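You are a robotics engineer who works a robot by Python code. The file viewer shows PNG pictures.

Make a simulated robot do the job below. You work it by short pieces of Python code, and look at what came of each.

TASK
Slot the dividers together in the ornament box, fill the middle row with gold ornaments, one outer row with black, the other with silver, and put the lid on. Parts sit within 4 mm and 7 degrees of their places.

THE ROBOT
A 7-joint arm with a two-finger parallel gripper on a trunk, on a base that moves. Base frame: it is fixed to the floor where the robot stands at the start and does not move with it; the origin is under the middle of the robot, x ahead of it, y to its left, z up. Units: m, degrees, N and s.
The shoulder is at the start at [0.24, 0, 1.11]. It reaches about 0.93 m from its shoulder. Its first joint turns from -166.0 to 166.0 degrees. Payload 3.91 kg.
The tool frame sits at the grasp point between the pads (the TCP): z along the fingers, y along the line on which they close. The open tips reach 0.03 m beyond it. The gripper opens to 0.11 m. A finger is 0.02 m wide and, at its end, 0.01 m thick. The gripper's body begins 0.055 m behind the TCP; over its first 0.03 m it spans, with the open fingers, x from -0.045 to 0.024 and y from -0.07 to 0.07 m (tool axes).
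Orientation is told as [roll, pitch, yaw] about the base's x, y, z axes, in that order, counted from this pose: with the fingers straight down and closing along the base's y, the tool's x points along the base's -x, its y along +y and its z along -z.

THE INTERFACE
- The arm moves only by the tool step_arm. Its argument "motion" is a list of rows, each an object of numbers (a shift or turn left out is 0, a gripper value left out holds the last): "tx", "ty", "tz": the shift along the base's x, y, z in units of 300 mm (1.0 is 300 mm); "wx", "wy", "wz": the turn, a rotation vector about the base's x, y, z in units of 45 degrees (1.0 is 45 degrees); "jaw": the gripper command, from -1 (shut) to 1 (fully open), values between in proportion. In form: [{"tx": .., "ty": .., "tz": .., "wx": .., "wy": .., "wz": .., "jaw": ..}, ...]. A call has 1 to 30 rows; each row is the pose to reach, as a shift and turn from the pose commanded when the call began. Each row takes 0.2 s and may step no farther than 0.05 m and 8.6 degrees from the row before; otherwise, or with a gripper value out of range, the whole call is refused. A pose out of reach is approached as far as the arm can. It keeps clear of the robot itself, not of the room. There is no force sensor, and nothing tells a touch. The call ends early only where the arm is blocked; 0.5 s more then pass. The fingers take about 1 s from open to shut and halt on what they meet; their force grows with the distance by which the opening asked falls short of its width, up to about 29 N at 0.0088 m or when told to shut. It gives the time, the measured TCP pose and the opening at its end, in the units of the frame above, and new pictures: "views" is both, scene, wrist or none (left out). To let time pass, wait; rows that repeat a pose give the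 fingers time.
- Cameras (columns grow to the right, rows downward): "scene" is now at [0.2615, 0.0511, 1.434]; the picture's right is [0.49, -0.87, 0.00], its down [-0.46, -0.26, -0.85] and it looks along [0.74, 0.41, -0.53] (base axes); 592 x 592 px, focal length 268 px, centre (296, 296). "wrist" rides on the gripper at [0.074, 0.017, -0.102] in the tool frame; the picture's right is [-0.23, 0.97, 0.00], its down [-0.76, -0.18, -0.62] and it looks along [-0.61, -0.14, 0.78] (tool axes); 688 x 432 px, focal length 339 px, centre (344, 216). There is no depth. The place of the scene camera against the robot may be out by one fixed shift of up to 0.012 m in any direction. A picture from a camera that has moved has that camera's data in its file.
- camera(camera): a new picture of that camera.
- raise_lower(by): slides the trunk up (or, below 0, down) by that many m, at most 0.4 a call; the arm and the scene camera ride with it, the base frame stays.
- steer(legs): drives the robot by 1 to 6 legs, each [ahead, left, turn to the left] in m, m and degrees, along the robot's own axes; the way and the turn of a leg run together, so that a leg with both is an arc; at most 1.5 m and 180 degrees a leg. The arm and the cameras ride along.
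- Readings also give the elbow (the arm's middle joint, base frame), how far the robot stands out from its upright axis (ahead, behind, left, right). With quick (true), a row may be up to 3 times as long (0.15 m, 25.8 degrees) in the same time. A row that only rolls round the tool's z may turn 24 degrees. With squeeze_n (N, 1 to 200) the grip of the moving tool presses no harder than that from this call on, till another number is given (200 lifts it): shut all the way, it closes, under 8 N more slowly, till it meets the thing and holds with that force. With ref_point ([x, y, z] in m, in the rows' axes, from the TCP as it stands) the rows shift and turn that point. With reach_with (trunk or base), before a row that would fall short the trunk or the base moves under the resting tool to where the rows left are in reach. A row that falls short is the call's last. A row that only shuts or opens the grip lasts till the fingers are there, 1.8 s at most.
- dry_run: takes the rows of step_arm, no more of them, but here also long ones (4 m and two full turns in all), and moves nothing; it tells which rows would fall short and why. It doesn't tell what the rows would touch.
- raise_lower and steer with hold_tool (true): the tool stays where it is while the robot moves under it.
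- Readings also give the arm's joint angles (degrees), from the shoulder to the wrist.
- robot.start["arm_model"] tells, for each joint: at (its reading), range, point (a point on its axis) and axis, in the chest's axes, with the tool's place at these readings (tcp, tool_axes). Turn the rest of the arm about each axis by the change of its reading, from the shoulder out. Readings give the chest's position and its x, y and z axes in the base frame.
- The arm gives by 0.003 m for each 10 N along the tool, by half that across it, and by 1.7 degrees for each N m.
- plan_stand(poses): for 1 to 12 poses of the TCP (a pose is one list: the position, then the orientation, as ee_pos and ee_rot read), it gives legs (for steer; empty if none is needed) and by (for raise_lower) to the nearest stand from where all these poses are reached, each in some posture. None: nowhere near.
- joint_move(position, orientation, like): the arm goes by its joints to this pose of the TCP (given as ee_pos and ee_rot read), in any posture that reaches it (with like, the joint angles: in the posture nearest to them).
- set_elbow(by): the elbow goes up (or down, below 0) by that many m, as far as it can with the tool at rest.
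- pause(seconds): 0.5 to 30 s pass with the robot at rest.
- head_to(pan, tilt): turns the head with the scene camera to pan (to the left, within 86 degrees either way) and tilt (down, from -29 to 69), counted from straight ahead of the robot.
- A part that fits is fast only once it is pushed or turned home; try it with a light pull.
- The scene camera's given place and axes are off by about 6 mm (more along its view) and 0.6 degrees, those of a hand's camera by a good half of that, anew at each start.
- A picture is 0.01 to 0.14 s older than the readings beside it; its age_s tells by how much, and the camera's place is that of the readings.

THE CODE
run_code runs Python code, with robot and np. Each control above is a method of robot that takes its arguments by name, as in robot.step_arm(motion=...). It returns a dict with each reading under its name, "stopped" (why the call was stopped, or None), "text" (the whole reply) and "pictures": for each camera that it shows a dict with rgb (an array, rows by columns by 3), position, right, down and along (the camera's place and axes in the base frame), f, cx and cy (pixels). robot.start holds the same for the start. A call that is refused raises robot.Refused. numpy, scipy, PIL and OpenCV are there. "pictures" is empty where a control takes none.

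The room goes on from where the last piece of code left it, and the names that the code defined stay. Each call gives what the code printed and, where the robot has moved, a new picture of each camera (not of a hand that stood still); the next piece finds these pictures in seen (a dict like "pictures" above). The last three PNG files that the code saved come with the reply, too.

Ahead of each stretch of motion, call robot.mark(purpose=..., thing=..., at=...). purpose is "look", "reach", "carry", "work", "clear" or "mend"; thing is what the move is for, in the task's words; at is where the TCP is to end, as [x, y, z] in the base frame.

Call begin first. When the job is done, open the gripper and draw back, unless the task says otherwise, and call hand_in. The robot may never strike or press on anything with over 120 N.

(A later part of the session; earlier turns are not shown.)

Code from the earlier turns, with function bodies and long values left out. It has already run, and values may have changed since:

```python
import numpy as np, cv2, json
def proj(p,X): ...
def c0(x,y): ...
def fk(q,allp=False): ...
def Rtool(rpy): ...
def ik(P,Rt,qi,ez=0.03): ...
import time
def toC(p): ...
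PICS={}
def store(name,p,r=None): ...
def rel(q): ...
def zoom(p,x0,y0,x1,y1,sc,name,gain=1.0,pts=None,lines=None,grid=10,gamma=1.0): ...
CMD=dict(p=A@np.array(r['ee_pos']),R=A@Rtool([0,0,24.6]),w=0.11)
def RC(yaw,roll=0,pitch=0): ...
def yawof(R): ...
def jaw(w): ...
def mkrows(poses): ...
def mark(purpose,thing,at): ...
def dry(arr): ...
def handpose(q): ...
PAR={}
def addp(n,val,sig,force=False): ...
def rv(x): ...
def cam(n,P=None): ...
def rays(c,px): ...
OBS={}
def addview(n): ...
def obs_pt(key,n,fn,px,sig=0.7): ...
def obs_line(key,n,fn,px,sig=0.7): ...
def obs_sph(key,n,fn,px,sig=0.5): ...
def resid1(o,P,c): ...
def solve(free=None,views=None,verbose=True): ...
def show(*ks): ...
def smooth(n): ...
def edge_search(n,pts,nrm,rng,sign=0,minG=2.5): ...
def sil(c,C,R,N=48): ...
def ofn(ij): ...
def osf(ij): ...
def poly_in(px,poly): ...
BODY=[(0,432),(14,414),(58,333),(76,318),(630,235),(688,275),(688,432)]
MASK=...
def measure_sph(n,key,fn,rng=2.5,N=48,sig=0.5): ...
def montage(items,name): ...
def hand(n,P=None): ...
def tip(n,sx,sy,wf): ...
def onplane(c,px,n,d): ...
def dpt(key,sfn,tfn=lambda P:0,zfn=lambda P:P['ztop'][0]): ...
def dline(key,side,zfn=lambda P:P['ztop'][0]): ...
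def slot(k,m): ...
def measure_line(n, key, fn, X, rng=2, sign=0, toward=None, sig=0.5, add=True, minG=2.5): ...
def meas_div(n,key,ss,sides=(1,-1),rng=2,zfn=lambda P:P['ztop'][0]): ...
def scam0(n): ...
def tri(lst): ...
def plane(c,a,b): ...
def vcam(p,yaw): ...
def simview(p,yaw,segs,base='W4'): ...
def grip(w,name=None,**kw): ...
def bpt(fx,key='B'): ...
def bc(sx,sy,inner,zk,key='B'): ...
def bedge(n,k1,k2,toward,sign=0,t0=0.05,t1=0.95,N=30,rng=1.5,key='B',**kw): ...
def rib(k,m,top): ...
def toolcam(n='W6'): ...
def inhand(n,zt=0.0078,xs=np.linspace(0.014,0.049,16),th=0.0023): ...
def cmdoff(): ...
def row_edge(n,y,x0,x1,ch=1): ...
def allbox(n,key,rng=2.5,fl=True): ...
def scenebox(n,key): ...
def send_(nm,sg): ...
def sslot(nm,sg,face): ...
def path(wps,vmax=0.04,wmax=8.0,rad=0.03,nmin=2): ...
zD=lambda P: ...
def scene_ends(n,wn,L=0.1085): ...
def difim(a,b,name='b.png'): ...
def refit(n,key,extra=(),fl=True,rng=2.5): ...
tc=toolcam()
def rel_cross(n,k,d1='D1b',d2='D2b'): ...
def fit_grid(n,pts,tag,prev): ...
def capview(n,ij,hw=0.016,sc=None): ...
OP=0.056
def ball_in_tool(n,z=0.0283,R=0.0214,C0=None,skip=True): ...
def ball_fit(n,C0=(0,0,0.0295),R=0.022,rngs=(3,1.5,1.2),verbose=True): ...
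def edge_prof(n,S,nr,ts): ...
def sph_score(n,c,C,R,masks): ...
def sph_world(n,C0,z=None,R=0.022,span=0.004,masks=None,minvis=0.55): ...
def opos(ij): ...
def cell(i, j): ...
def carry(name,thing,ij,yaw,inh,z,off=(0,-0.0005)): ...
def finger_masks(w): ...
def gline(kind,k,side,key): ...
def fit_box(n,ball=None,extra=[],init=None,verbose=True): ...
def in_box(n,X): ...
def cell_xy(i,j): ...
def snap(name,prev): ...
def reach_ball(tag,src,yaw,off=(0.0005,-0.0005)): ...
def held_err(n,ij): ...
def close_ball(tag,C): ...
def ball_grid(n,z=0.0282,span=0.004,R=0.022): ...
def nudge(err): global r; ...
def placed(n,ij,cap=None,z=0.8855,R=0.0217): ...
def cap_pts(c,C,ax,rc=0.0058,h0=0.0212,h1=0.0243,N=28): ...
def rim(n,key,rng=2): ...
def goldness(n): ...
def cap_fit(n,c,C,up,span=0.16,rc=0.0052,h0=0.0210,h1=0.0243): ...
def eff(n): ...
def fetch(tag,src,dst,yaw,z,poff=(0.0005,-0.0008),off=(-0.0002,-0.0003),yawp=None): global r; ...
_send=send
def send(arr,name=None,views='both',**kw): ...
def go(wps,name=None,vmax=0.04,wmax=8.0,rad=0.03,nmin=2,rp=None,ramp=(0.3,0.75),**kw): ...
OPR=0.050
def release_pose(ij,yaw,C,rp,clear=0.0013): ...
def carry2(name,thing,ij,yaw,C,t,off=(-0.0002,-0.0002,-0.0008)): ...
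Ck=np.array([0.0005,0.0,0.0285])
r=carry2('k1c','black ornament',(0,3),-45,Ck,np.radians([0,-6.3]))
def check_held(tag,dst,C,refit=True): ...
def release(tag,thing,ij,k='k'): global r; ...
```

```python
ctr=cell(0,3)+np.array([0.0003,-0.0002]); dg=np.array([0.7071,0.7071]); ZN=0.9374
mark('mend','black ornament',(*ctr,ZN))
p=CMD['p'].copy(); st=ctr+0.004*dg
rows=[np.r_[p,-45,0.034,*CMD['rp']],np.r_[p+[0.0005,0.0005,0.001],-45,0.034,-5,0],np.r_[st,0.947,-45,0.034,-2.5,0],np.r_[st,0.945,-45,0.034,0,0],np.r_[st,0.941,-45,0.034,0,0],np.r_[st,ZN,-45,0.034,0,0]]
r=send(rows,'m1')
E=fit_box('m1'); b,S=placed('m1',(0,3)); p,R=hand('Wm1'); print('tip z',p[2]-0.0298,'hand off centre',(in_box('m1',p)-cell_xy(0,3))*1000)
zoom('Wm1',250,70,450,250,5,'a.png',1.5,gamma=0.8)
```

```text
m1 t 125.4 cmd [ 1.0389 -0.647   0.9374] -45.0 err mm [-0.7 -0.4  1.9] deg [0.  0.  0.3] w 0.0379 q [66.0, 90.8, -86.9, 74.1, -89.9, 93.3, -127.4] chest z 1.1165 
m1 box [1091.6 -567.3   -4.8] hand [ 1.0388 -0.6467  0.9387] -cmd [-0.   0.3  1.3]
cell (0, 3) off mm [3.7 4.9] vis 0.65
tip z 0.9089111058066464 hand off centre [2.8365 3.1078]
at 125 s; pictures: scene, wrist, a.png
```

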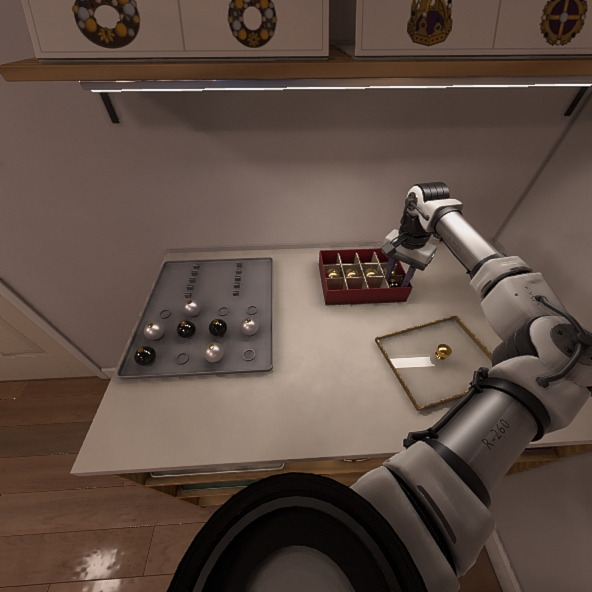

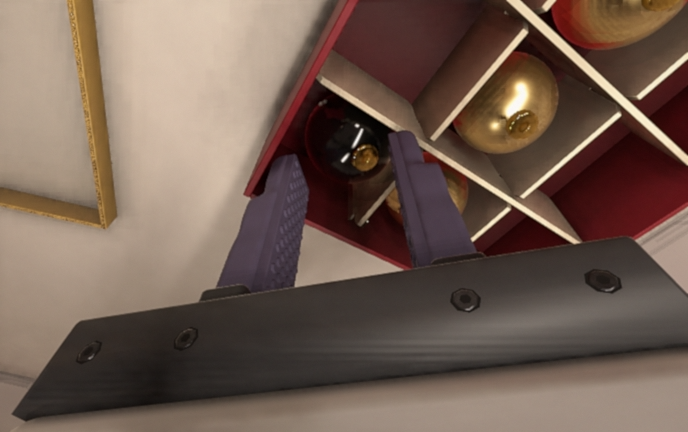

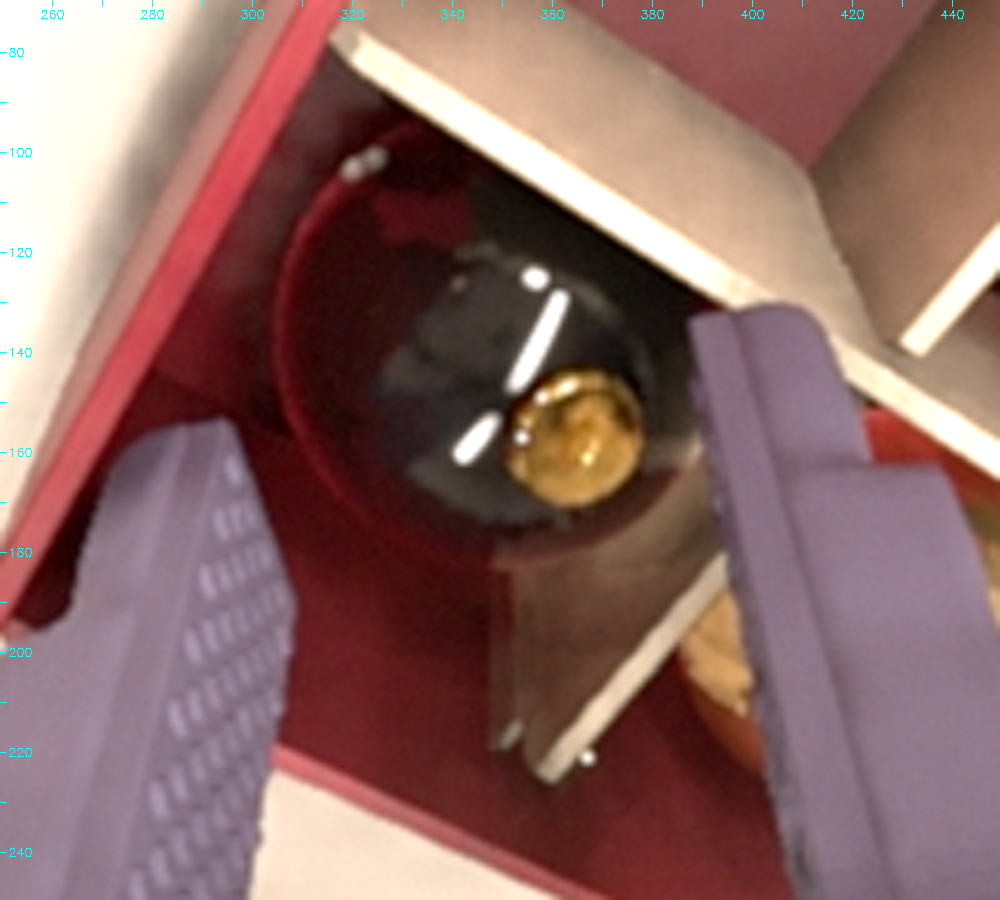

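```python
p=CMD['p'].copy(); ctr2=p[:2]-np.array([0.0028,0.0031])
r=send([np.r_[p,-45,0.026],np.r_[(p[:2]+ctr2)/2,0.9366,-45,0.026],np.r_[ctr2,0.9366,-45,0.026],np.r_[ctr2,0.9366,-45,0.014]],'m2')
time.sleep(2); snap('m3','m2')
E=fit_box('m3'); p,R=hand('Wm3'); print('tip z',p[2]-0.0298,'hand off centre',(in_box('m3',p)-cell_xy(0,3))*1000)
montage([('Wm2',280,80,420,220,4,dict(gain=1.5,gamma=0.8)),('Wm3',280,80,420,220,4,dict(gain=1.5,gamma=0.8))],'a.png')
```

```text
m2 t 127.5 cmd [ 1.0361 -0.6501  0.9366] -45.0 err mm [-1.2  0.2  3. ] deg [ 0.2 -0.4  0.2] w 0.0141 q [66.7, 90.8, -86.7, 74.6, -89.9, 93.0, -127.6] chest z 1.1166 
t None
m3 box [1091.3 -567.9   -4.8] hand [ 1.036  -0.6501  0.9393] -cmd [-0.1 -0.   2.7]
tip z 0.9094908767898111 hand off centre [0.2896 0.2767]
at 128 s; pictures: scene, wrist, a.png
```

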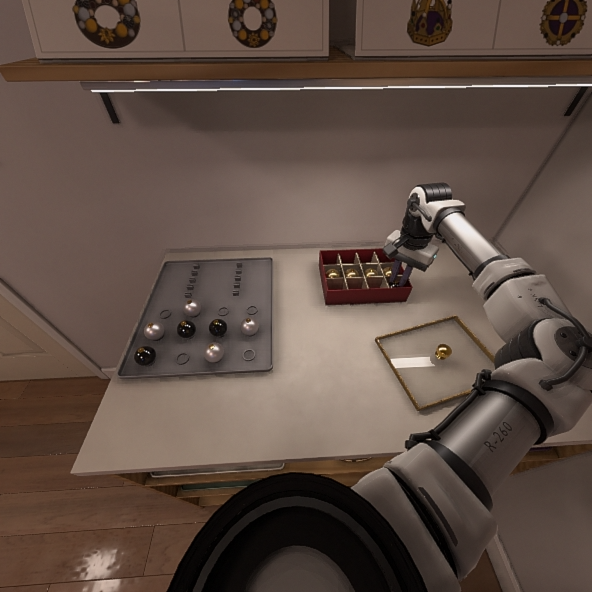

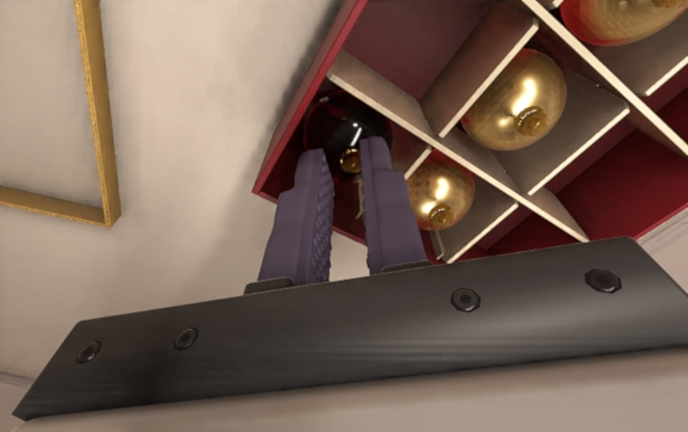

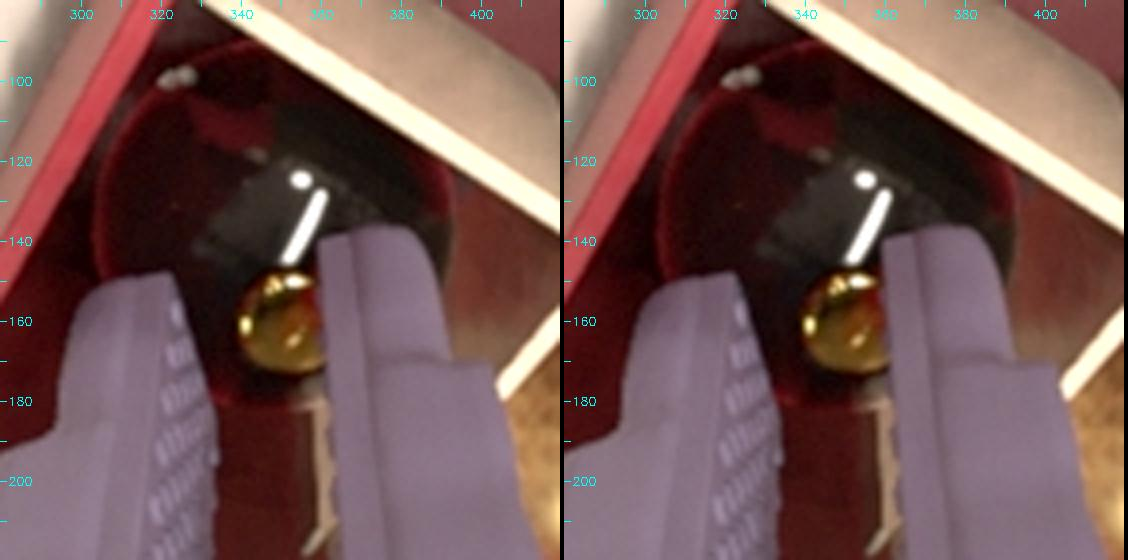

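```python
p=CMD['p'].copy()
r=send([np.r_[p[:2],0.940,-45,0.014],np.r_[p[:2],0.945,-45,0.014],np.r_[p[:2],0.956,-45,0.014],np.r_[p[:2],0.968,-45,0.030],np.r_[p[:2],0.975,-45,OP]],'m4')
time.sleep(2.5); snap('m5','m4')
def look_cell(n,ij,name='b.png'):
    b,S=placed(n,ij); c=cam('W'+n); t,Sc,s_=cap_fit('W'+n,c,b,1,rc=0.0053,span=0.25); print('tilt',np.degrees(t).round(1),'score',round(s_,2))
    cp=cap_pts(c,b,np.array([0,0,1.]),0.0055,0.021,0.0243,16); ctr=proj(c,b); x0,y0=max(0,int(ctr[0])-55),max(0,int(ctr[1])-50)
    zoom('W'+n,x0,y0,x0+110,y0+105,6,name,1.5,gamma=0.8,pts=np.vstack([S,cp]))
fit_box('m5'); look_cell('m5',(0,3))
```

```text
m4 t 129.2 cmd [ 1.0361 -0.6501  0.975 ] -45.0 err mm [-0.   0.4  2.2] deg [-0.1  0.2  0.2] w 0.0559 q [66.0, 93.9, -85.1, 73.3, -87.8, 96.1, -127.9] chest z 1.1165 
t None
m5 box [1091.7 -567.4   -6.9] hand [ 1.0364 -0.65    0.976 ] -cmd [0.3 0.1 1. ]
cell (0, 3) off mm [4.  5.2] vis 0.83
tilt [10.9 10.7] score 0.15
at 129 s; pictures: scene, wrist, b.png
```

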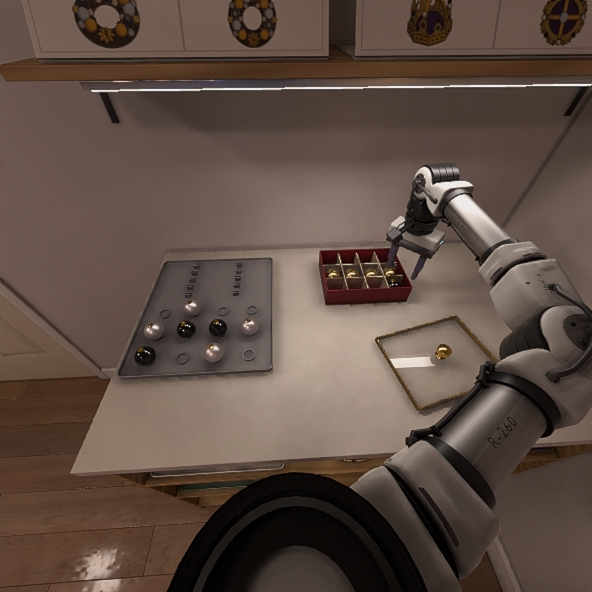

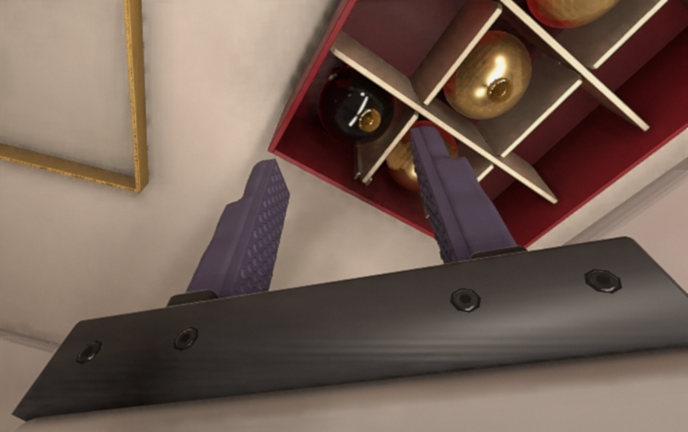

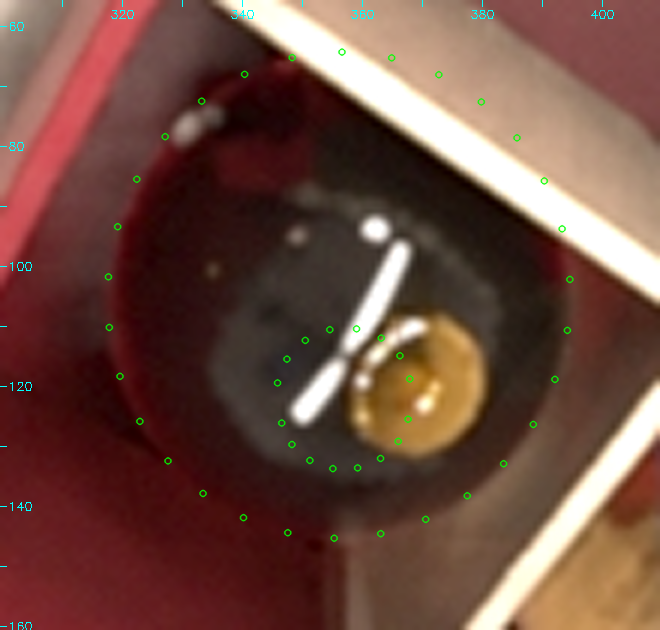

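```python
for z in(0.8855,0.887):
    b,S=placed('m3',(0,3),(352.3,160.7),z=z)
    b1,S1_=placed('m1',(0,3),(364.7,157.7),z=z)
zoom('Wm3',290,80,410,200,8,'a.png',1.6,gamma=0.7,pts=S)
for n in('k1c','k1e','m1','m3','m5'): print(n,PAR['B_'+n]*1000,hand('W'+n)[0]-PICS['W'+n]['cp'])
for n,ij in[('m5',(1,2)),('m1',(1,2)),('m3',(1,2)),('m3',(1,3))]: placed(n,ij)
```

```text
cell (0, 3) off mm [1.5 1.1] vis 0.32 tilt deg u,v [1.1 5.4] cap off mm [2.  3.4]
cell (0, 3) off mm [3.7 4.9] vis 0.65 tilt deg u,v [10.5 12.3] cap off mm [ 8.1 10.1]
cell (0, 3) off mm [-1.6  2.2] vis 0.35 tilt deg u,v [7.5 4.2] cap off mm [1.5 4. ]
cell (0, 3) off mm [2.5 4. ] vis 0.63 tilt deg u,v [12.7 15.5] cap off mm [ 7.8 10.5]
k1c [1090.949  -567.6742   -6.4025] [-0.0002 -0.      0.0006]
k1e [1091.3004 -567.6405   -5.8116] [-0.0002  0.      0.0007]
m1 [1091.5926 -567.2872   -4.8155] [-0.      0.0003  0.0013]
m3 [1091.255  -567.8572   -4.7809] [-0.0001 -0.      0.0027]
m5 [1091.6857 -567.4116   -6.9036] [0.0003 0.0001 0.001 ]
cell (1, 2) off mm [-1.9  0.5] vis 0.72
cell (1, 2) off mm [-1.9  0.4] vis 0.68
cell (1, 2) off mm [-1.9  0.5] vis 0.67
cell (1, 3) off mm [0.7 0.3] vis 0.32
at 129 s; pictures: a.png
```

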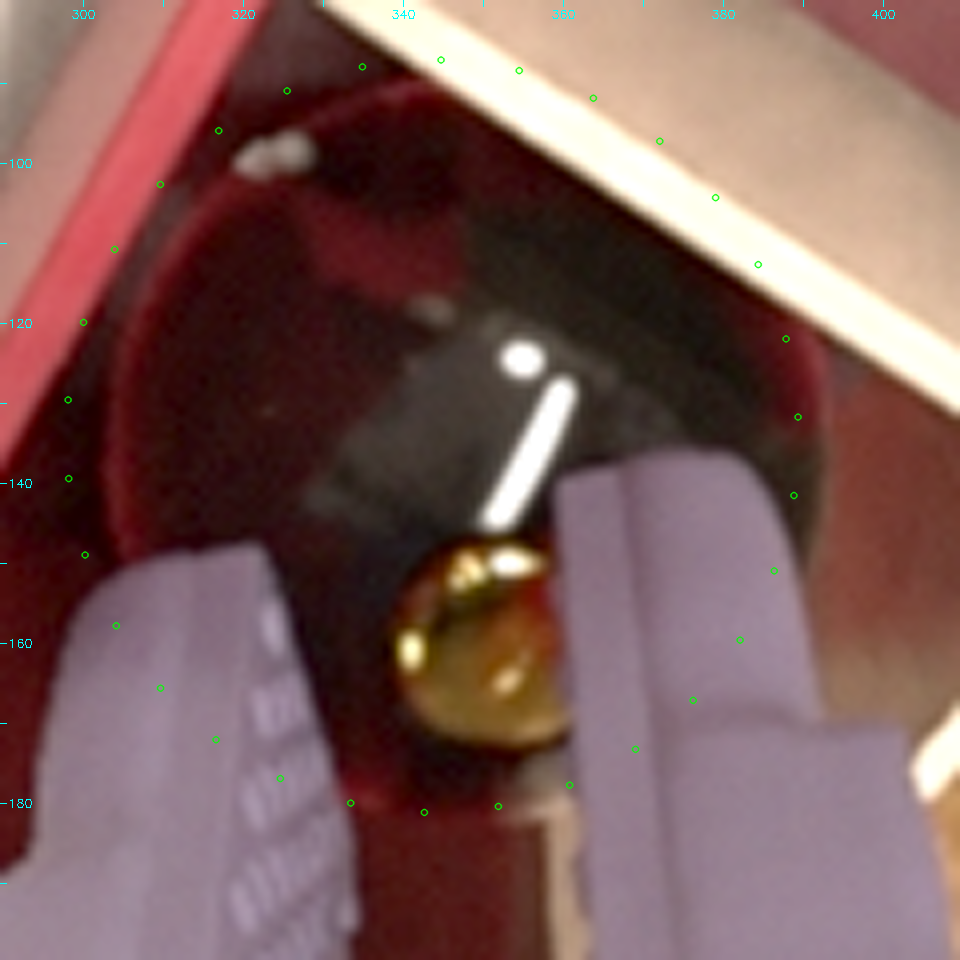

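```python
c0=np.array([1.0361,-0.6501])-0.0003   # command that puts the hand on the cell's centre
st=c0+0.0042*dg
mark('mend','black ornament',(*(c0-0.0036*dg),0.938))
r=send([np.r_[st,0.968,-45,0.034],np.r_[st,0.960,-45,0.034],np.r_[st,0.954,-45,0.034],np.r_[st,0.948,-45,0.034],np.r_[st,0.942,-45,0.034],np.r_[st,0.9369,-45,0.034]],squeeze_n=200)
assert r['gripper_width']<0.036
r=send([np.r_[st,0.9369,-45,0.026],np.r_[c0+0.002*dg,0.9366,-45,0.026],np.r_[c0,0.9366,-45,0.026],np.r_[c0,0.9366,-45,0.014],np.r_[c0-0.0018*dg,0.9372,-45,0.014],np.r_[c0-0.0036*dg,0.9378,-45,0.014]],'m6',squeeze_n=8)
time.sleep(2); snap('m7','m6')
E=fit_box('m7'); p,R=hand('Wm7'); print('tip z',p[2]-0.0298,'hand off centre',(in_box('m7',p)-cell_xy(0,3))*1000)
c=cam('Wm7'); u_,v_,a_=PAR['B_m7']; x_,y_=cell_xy(0,3); b0=np.array([u_+x_-a_*y_-0.0003,v_+y_+a_*x_+0.0002,0.8858])
zoom('Wm7',290,80,410,200,8,'a.png',1.6,gamma=0.7,pts=np.vstack([sil(c,b0,0.0218,30),cap_pts(c,b0,np.array([0,0,1.]),0.0055,0.021,0.0243,16)]))
```

```text
None t 130.7 cmd [ 1.0388 -0.6474  0.9369] -45.0 err mm [-0.8  0.9  0.8] deg [-0.1 -0.3  0.2] w 0.0342 q [66.1, 91.0, -87.2, 74.4, -90.0, 92.7, -127.2] chest z 1.1166 
m6 t 133.9 cmd [ 1.0333 -0.6529  0.9378] -45.0 err mm [0.  0.1 1.7] deg [ 0.1 -0.1  0.2] w 0.0142 q [67.0, 91.0, -87.1, 74.6, -89.7, 93.0, -127.9] chest z 1.1165 
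t None
m7 box [1090.1 -567.3   -1.5] hand [ 1.0332 -0.653   0.9383] -cmd [-0.1 -0.   0.5]
tip z 0.9085356395176897 hand off centre [-1.588 -2.959]
at 134 s; pictures: scene, wrist, a.png
```

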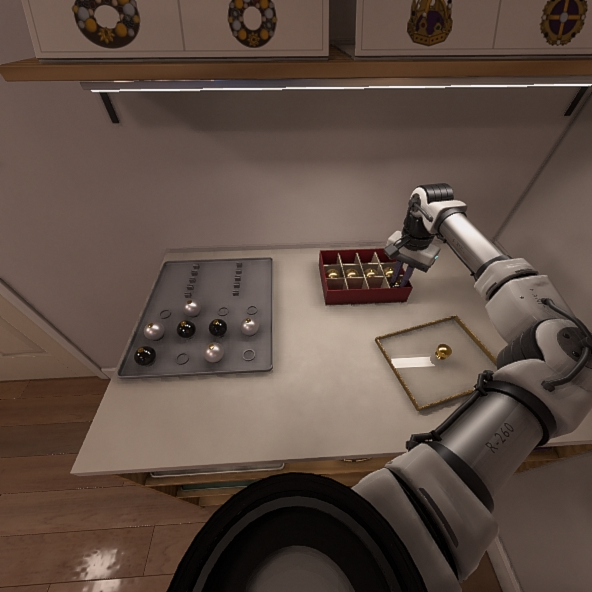

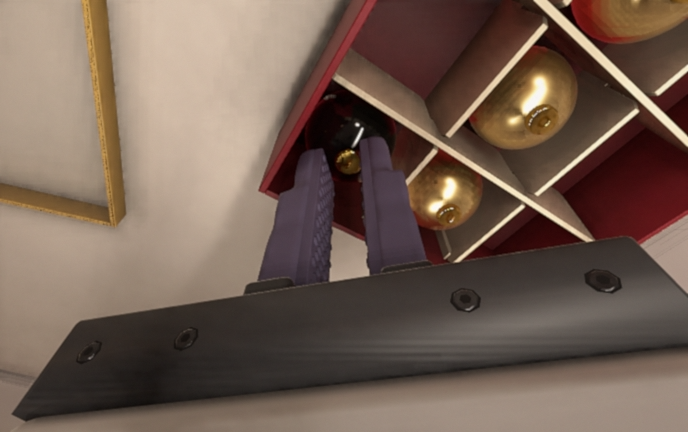

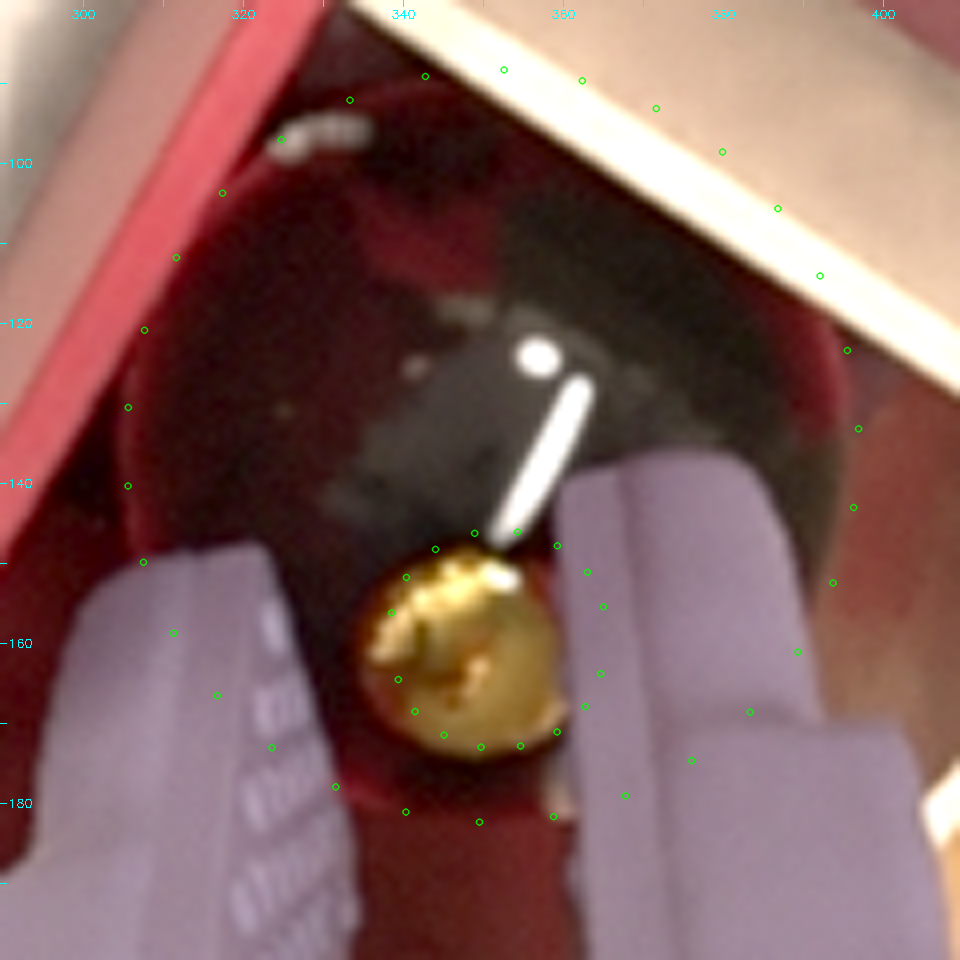

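```python
p=CMD['p'].copy()
r=send([np.r_[p[:2],0.940,-45,0.014],np.r_[p[:2],0.945,-45,0.014],np.r_[p[:2],0.956,-45,0.014],np.r_[p[:2],0.968,-45,0.024],np.r_[p[:2],0.975,-45,0.024]],'m8')
time.sleep(2.5); snap('m9','m8')
fit_box('m9'); look_cell('m9',(0,3))
for ij in[(1,2),(1,3)]: placed('m9',ij)
```

```text
m8 t 135.3 cmd [ 1.0333 -0.6529  0.975 ] -45.0 err mm [-0.2  0.4 -0.4] deg [ 0.1 -0.1  0.2] w 0.0245 q [66.7, 93.8, -85.2, 73.9, -87.5, 95.6, -128.0] chest z 1.1165 
t None
m9 box [1090.4 -568.5   -7.6] hand [ 1.0331 -0.6525  0.9754] -cmd [-0.2  0.4  0.4]
cell (0, 3) off mm [-4.6 -5. ] vis 0.73
tilt [-11.9 -14.9] score 0.19
cell (1, 2) off mm [-1.5  0.7] vis 0.72
cell (1, 3) off mm [1.2 0.4] vis 0.28
at 135 s; pictures: scene, wrist, b.png
```

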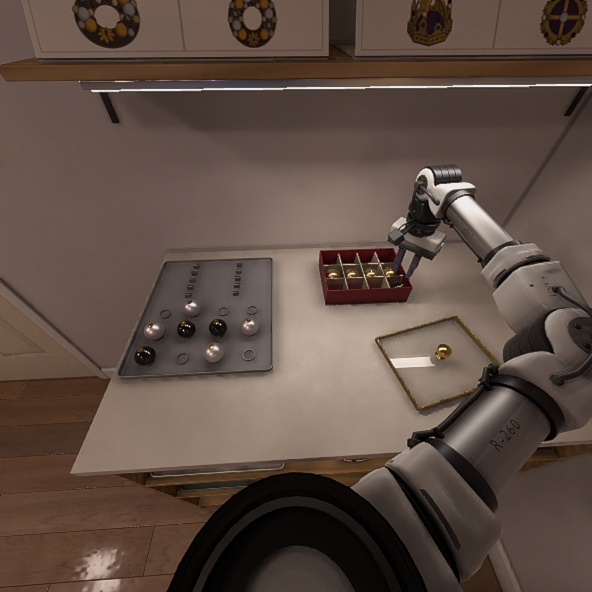

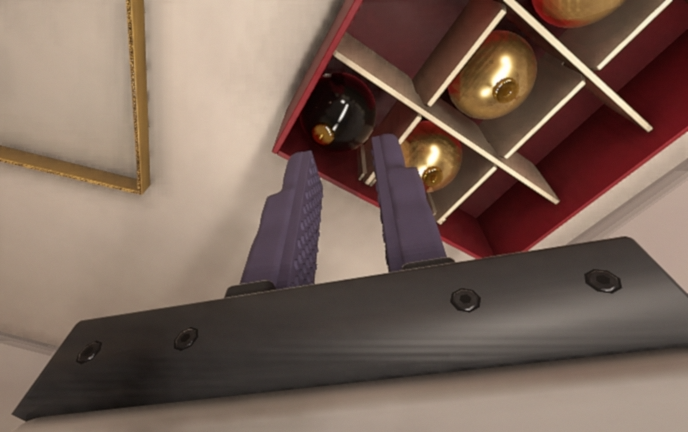

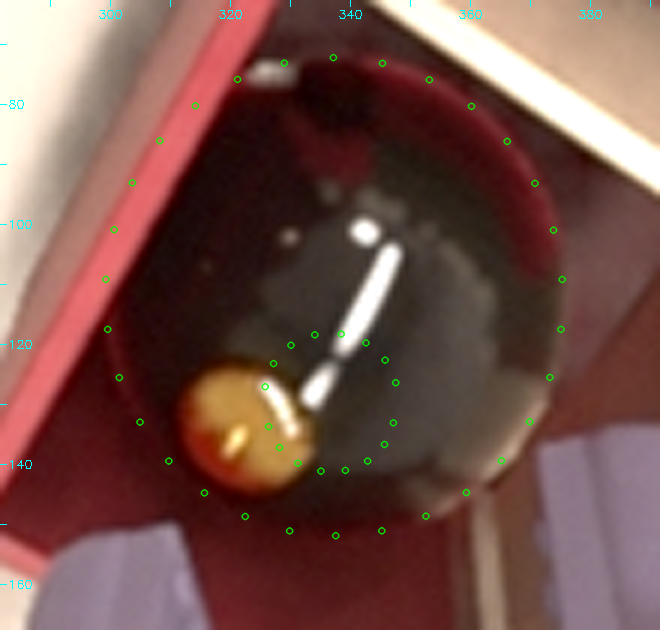

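```python
b,S=placed('m9',(0,3),(322.7,134.5))
for n in('m7','m9'): print(PAR['B_'+n])
BOX=np.array([1.0904,-0.5680,-0.005])
c0=cell(0,3); print(c0)
st=c0+np.array([-0.0102,-0.0112])
mark('mend','black ornament',(*c0,0.938))
r=go([(st[0],st[1],0.956,-90,0.004)],'n1',squeeze_n=200)
E=fit_box('n1'); p,R=hand('Wn1'); print('tip z',p[2]-0.0298,'hand off centre',(in_box('n1',p)-cell_xy(0,3))*1000)
zoom('Wn1',200,20,480,260,4,'a.png',1.5,gamma=0.8,pts=E)
```

```text
cell (0, 3) off mm [-4.6 -5. ] vis 0.73 tilt deg u,v [-11.8 -13.9] cap off mm [ -9.5 -10.9]
[ 1.0901 -0.5673 -0.0015]
[ 1.0904 -0.5685 -0.0076]
[ 1.0348 -0.6505]
n1 t 137.1 cmd [ 1.0246 -0.6617  0.956 ] -90.0 err mm [ 0.1 -0.2 -0.8] deg [0.  0.  0.1] w 0.0046 q [68.4, 92.0, -85.9, 75.3, -89.1, 94.4, -83.5] chest z 1.1168 
n1 box [1090.2 -568.9    1.2] hand [ 1.0251 -0.6611  0.9562] -cmd [0.5 0.6 0.2]
tip z 0.9263653681214145 hand off centre [-10.0704  -9.2946]
at 137 s; pictures: scene, wrist, a.png
```

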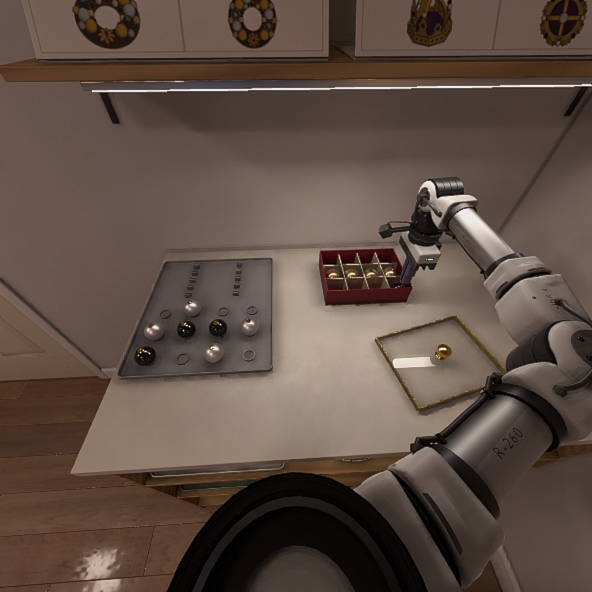

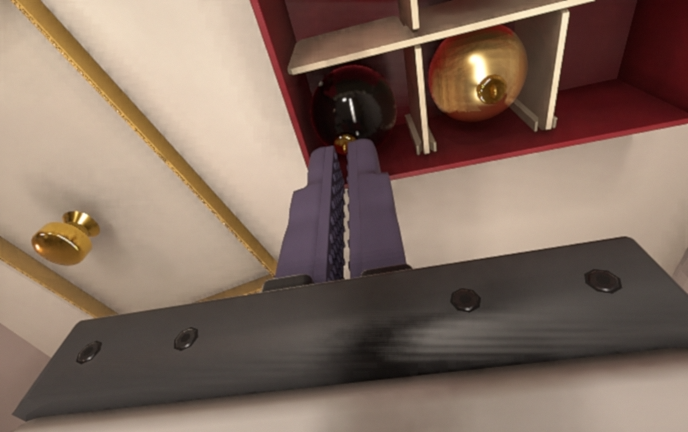

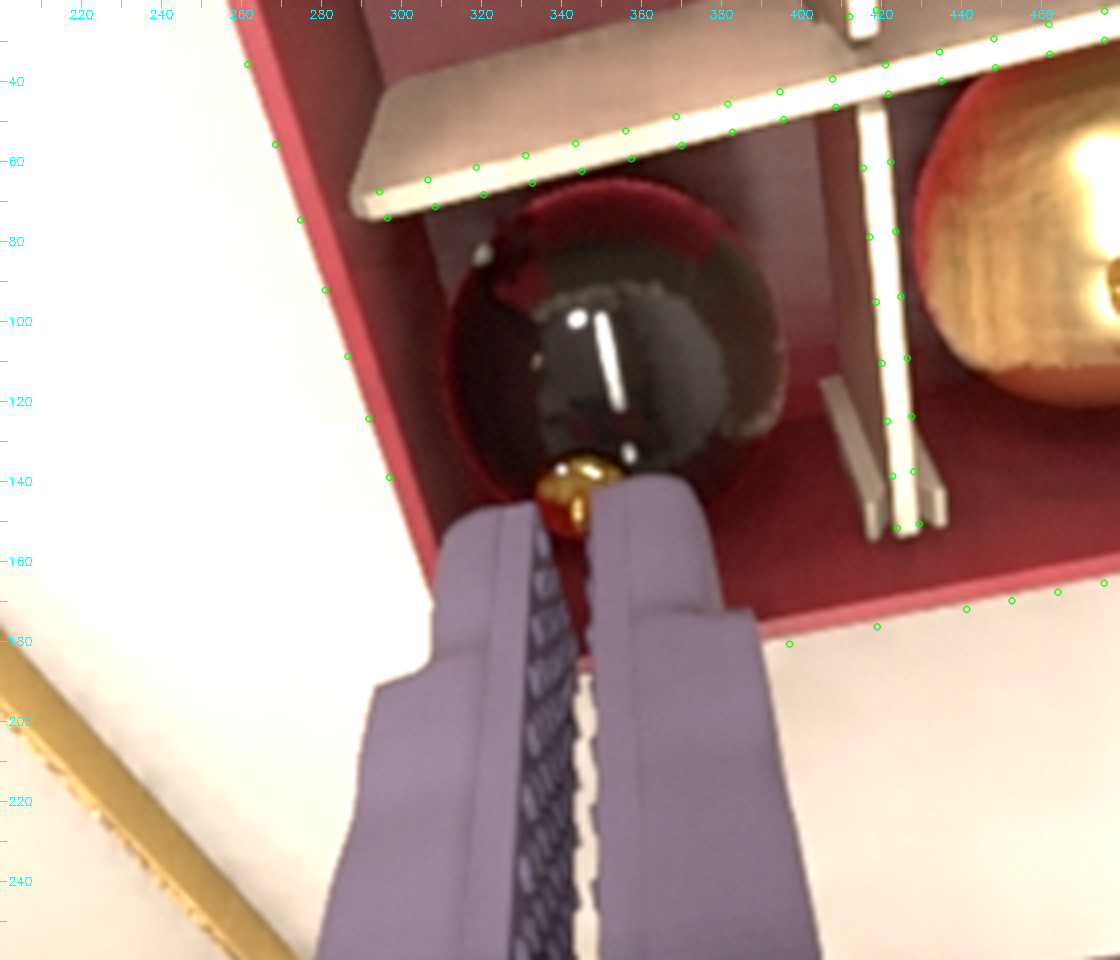

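```python
def fit_box(n,ball=None,extra=[],init=None,verbose=True):
    w='W'+n; key='B_'+n; gk='G_'+n; addview(w); PAR['d'+w][:]=0
    addp(key,BOX if init is None else init,[0.004,0.004,0.004],True); addp(gk,(BOX if init is None else init)+[0,0.0005,0],[0.004,0.004,0.004],True)
    MASK[w]=[BODY]+finger_masks(PICS[w]['w'])+list(extra)
    if ball is not None: MASK[w].append([tuple(x) for x in sil(toolcam(),ball,0.0235,24)])
    for rng in(5,2.5,1.5):
        for k in [k for k in OBS if k[0]==w]: del OBS[k]
        E=[rim(w,key,rng)]
        for kind,ks in(('L',(-1,1)),('S',(-1,0,1))):
            for k in ks:
                for side in(1,-1):
                    f1,f2=gline(kind,k,side,gk); X=f1(PAR)+(f2(PAR)-f1(PAR))*np.linspace(0,1,31)[:,None]
                    E.append(measure_line(w,f'{kind}{k}{side}',lambda P,f1=f1,f2=f2:(f1(P),f2(P)),X,rng,-1,(side,0,0) if kind=='L' else (0,side,0),minG=6))
        solve([key,gk,'d'+w],[w],False)
    p,R=hand(w)
    if verbose: print(n,'box',(PAR[key]*1000).round(1),'grid',(PAR[gk]*1000).round(1),'hand',p,'-cmd',((p-PICS[w]['cp'])*1000).round(1))
    return np.vstack(E)
for n in('28','g4e','k1e','m5','m9'): fit_box(n)
E=fit_box('n1'); p,R=hand('Wn1'); print('tip z',p[2]-0.0298,'hand off centre',(in_box('n1',p)-cell_xy(0,3))*1000)
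for z in(0.8855,0.8865):
    b,S=placed('m9',(0,3),(322.7,134.5),z=z); b,S=placed('n1',(0,3),(344.5,145),z=z)
t,Sc,s_=cap_fit('Wn1',cam('Wn1'),b,1,rc=0.0053,span=0.3); print(np.degrees(t))
zoom('Wn1',240,20,460,220,5,'a.png',1.5,gamma=0.8,pts=np.vstack([E,S,Sc[::2]]))
```

```text
28 box [1091.7 -566.4   -4.7] grid [1091.3 -566.8   -5.7] hand [ 1.0912 -0.6478  0.9386] -cmd [0.  0.1 0.6]
g4e box [1091.4 -566.6   -3.3] grid [1091.1 -567.1   -3.7] hand [ 1.0918 -0.4841  0.9391] -cmd [ 0.3 -0.5  1.1]
k1e box [1090.4 -567.    -5. ] grid [1091.1 -567.6   -5.4] hand [ 1.0379 -0.648   0.9455] -cmd [-0.2 -0.   0.2]
m5 box [1090.7 -566.8   -5.5] grid [1091.3 -567.4   -6.1] hand [ 1.0364 -0.65    0.9754] -cmd [0.3 0.1 0.4]
m9 box [1088.5 -567.3   -4.8] grid [1089.4 -569.5   -2.7] hand [ 1.0331 -0.6525  0.9737] -cmd [-0.1  0.4 -1.3]
n1 box [1090.8 -566.9   -4.1] grid [1090.3 -568.9   -3.7] hand [ 1.0251 -0.6611  0.9552] -cmd [ 0.5  0.6 -0.8]
tip z 0.9253815216848436 hand off centre [-10.16   -11.6726]
cell (0, 3) off mm [-3.  -5.4] vis 0.77 tilt deg u,v [-12.3 -13.7] cap off mm [ -8.1 -11.2]
cell (0, 3) off mm [-4.1 -4.6] vis 0.68 tilt deg u,v [-15.3 -15.8] cap off mm [-10.5 -11.3]
cell (0, 3) off mm [-3.1 -5. ] vis 0.77 tilt deg u,v [-12.5 -13.6] cap off mm [ -8.3 -10.7]
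cell (0, 3) off mm [-4.  -4.5] vis 0.67 tilt deg u,v [-15.3 -14.8] cap off mm [-10.4 -10.7]
[-16.3293 -16.4725]
at 137 s; pictures: a.png
```

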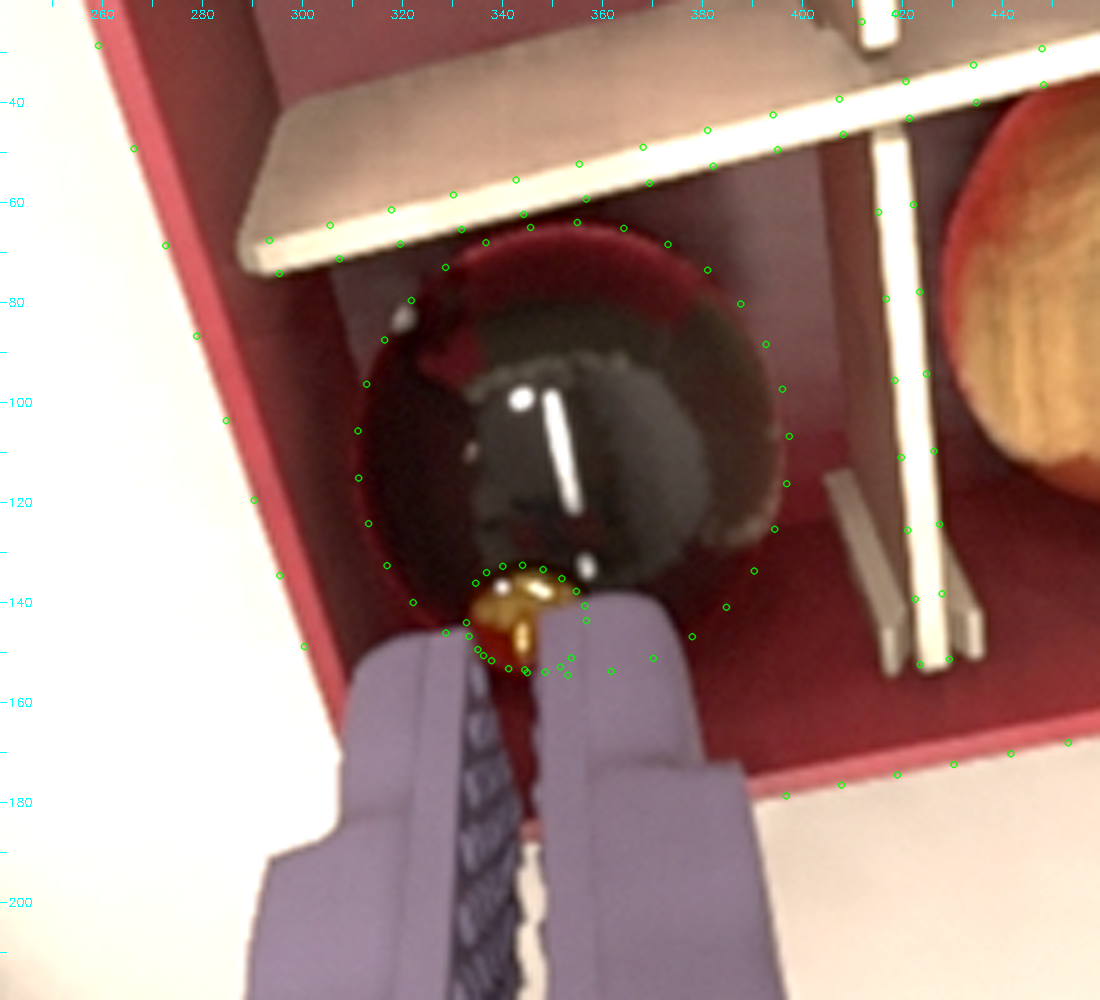

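```python
BOX=np.array([1.0909,-0.5669,-0.004])
p=CMD['p'].copy(); ZT=0.9384
r=send([np.r_[p[:2],z,-90,0.004] for z in(0.950,0.944,0.9405,ZT)],'n2')
d=np.array([0.0103,0.0107])
r=send([np.r_[p[:2]+d*f,ZT,-90,0.004] for f in(0.12,0.3,0.5,0.7,0.88,1.0)],'n3')
for n in('n2','n3'):
    E=fit_box(n); q,R=hand('W'+n); print('tip z',q[2]-0.0298,'hand off centre',(in_box(n,q)-cell_xy(0,3))*1000); b,S=placed(n,(0,3),z=0.886)
montage([('Wn2',290,80,410,200,5,dict(gain=1.7,gamma=0.7)),('Wn3',290,80,410,200,5,dict(gain=1.7,gamma=0.7,pts=S))],'a.png')
```

```text
n2 t 138.1 cmd [ 1.0246 -0.6617  0.9384] -90.0 err mm [0.6 0.1 0.6] deg [ 0.  -0.1  0.2] w 0.0045 q [68.6, 90.8, -86.8, 75.5, -89.9, 93.2, -83.5] chest z 1.1168 
n3 t 139.7 cmd [ 1.0349 -0.651   0.9384] -90.0 err mm [-0.3 -0.3  1.3] deg [ 0.  -0.1  0.2] w 0.0046 q [66.6, 90.9, -86.9, 74.3, -89.9, 93.2, -82.7] chest z 1.1168 
n2 box [1091.3 -566.4   -4.5] grid [1090.5 -568.6   -4. ] hand [ 1.0252 -0.6611  0.9398] -cmd [0.6 0.7 1.4]
tip z 0.9099885780432815 hand off centre [-10.4512 -12.139 ]
cell (0, 3) off mm [-4.1 -5. ] vis 0.58
n3 box [1090.5 -567.    -4. ] grid [1089.8 -566.4   -4.2] hand [ 1.0352 -0.6508  0.9396] -cmd [0.3 0.3 1.2]
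tip z 0.9097865663832231 hand off centre [ 0.2783 -1.1893]
cell (0, 3) off mm [ 0.4 -1.7] vis 0.37
at 140 s; pictures: scene, wrist, a.png
```

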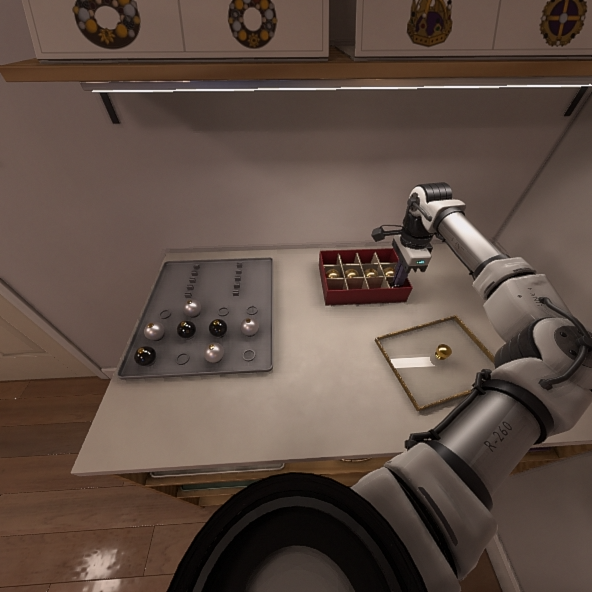

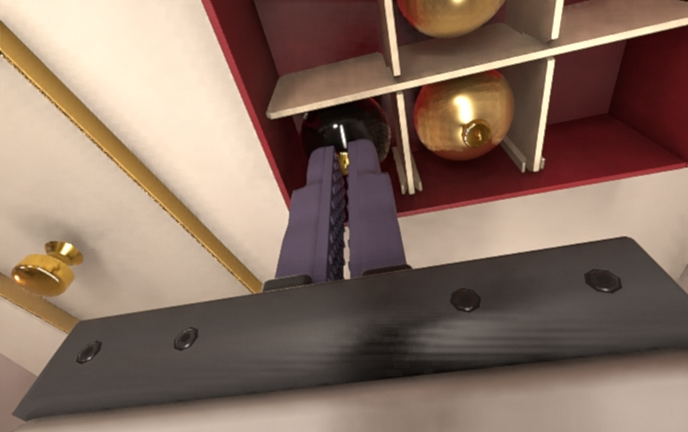

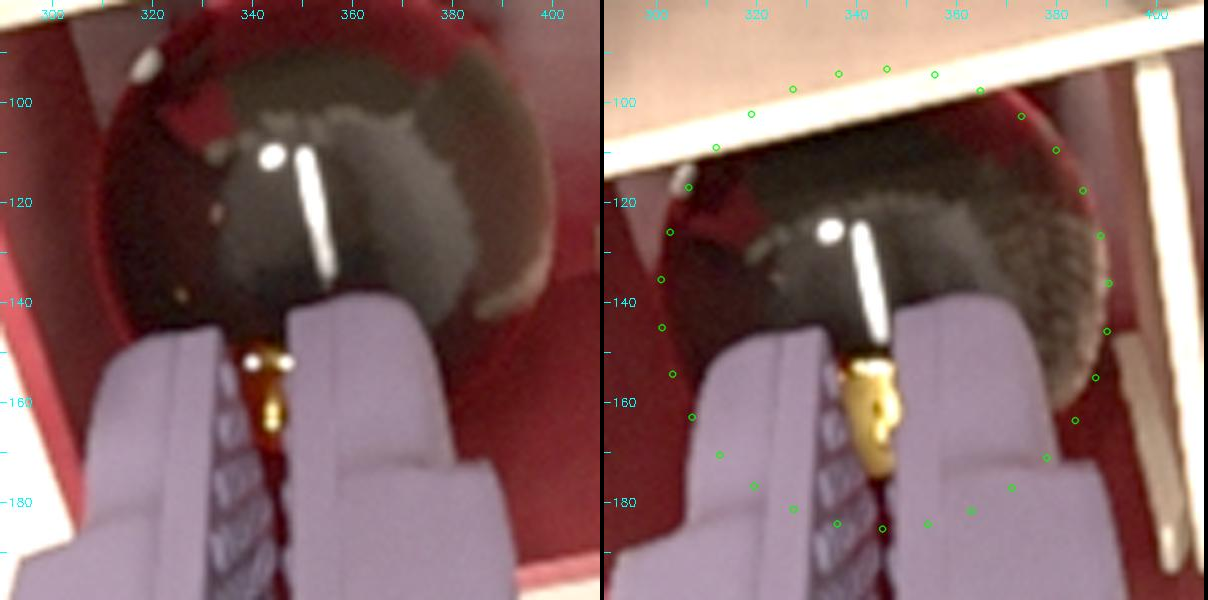

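```python
E=fit_box('n3')
c=cam('Wn3'); n='Wn3'
# ball outline points picked on the visible arcs
C0=b.copy(); S=sil(c,C0,0.0218,72); t_=np.roll(S,-1,0)-np.roll(S,1,0); nr=np.c_[t_[:,1],-t_[:,0]]; nr/=np.linalg.norm(nr,axis=1)[:,None]
zoom('Wn3',200,0,560,220,3,'a.png',1.2,gamma=0.8,pts=E)
up=cap_pts(c,b,np.array([0,0,1.]),0.0055,0.021,0.0243,24)
zoom('Wn3',290,85,405,195,10,'b.png',1.8,gamma=0.6,pts=np.vstack([up]))
print(proj(c,b),proj(c,b+[0,0,0.0243]),proj(c,b+[0,0,0.027]))
```

```text
n3 box [1090.5 -567.    -4. ] grid [1089.8 -566.4   -4.2] hand [ 1.0352 -0.6508  0.9396] -cmd [0.3 0.3 1.2]
[345.6416 140.6284] [345.8854 165.8604] [345.9164 169.076 ]
at 140 s; pictures: a.png, b.png
```

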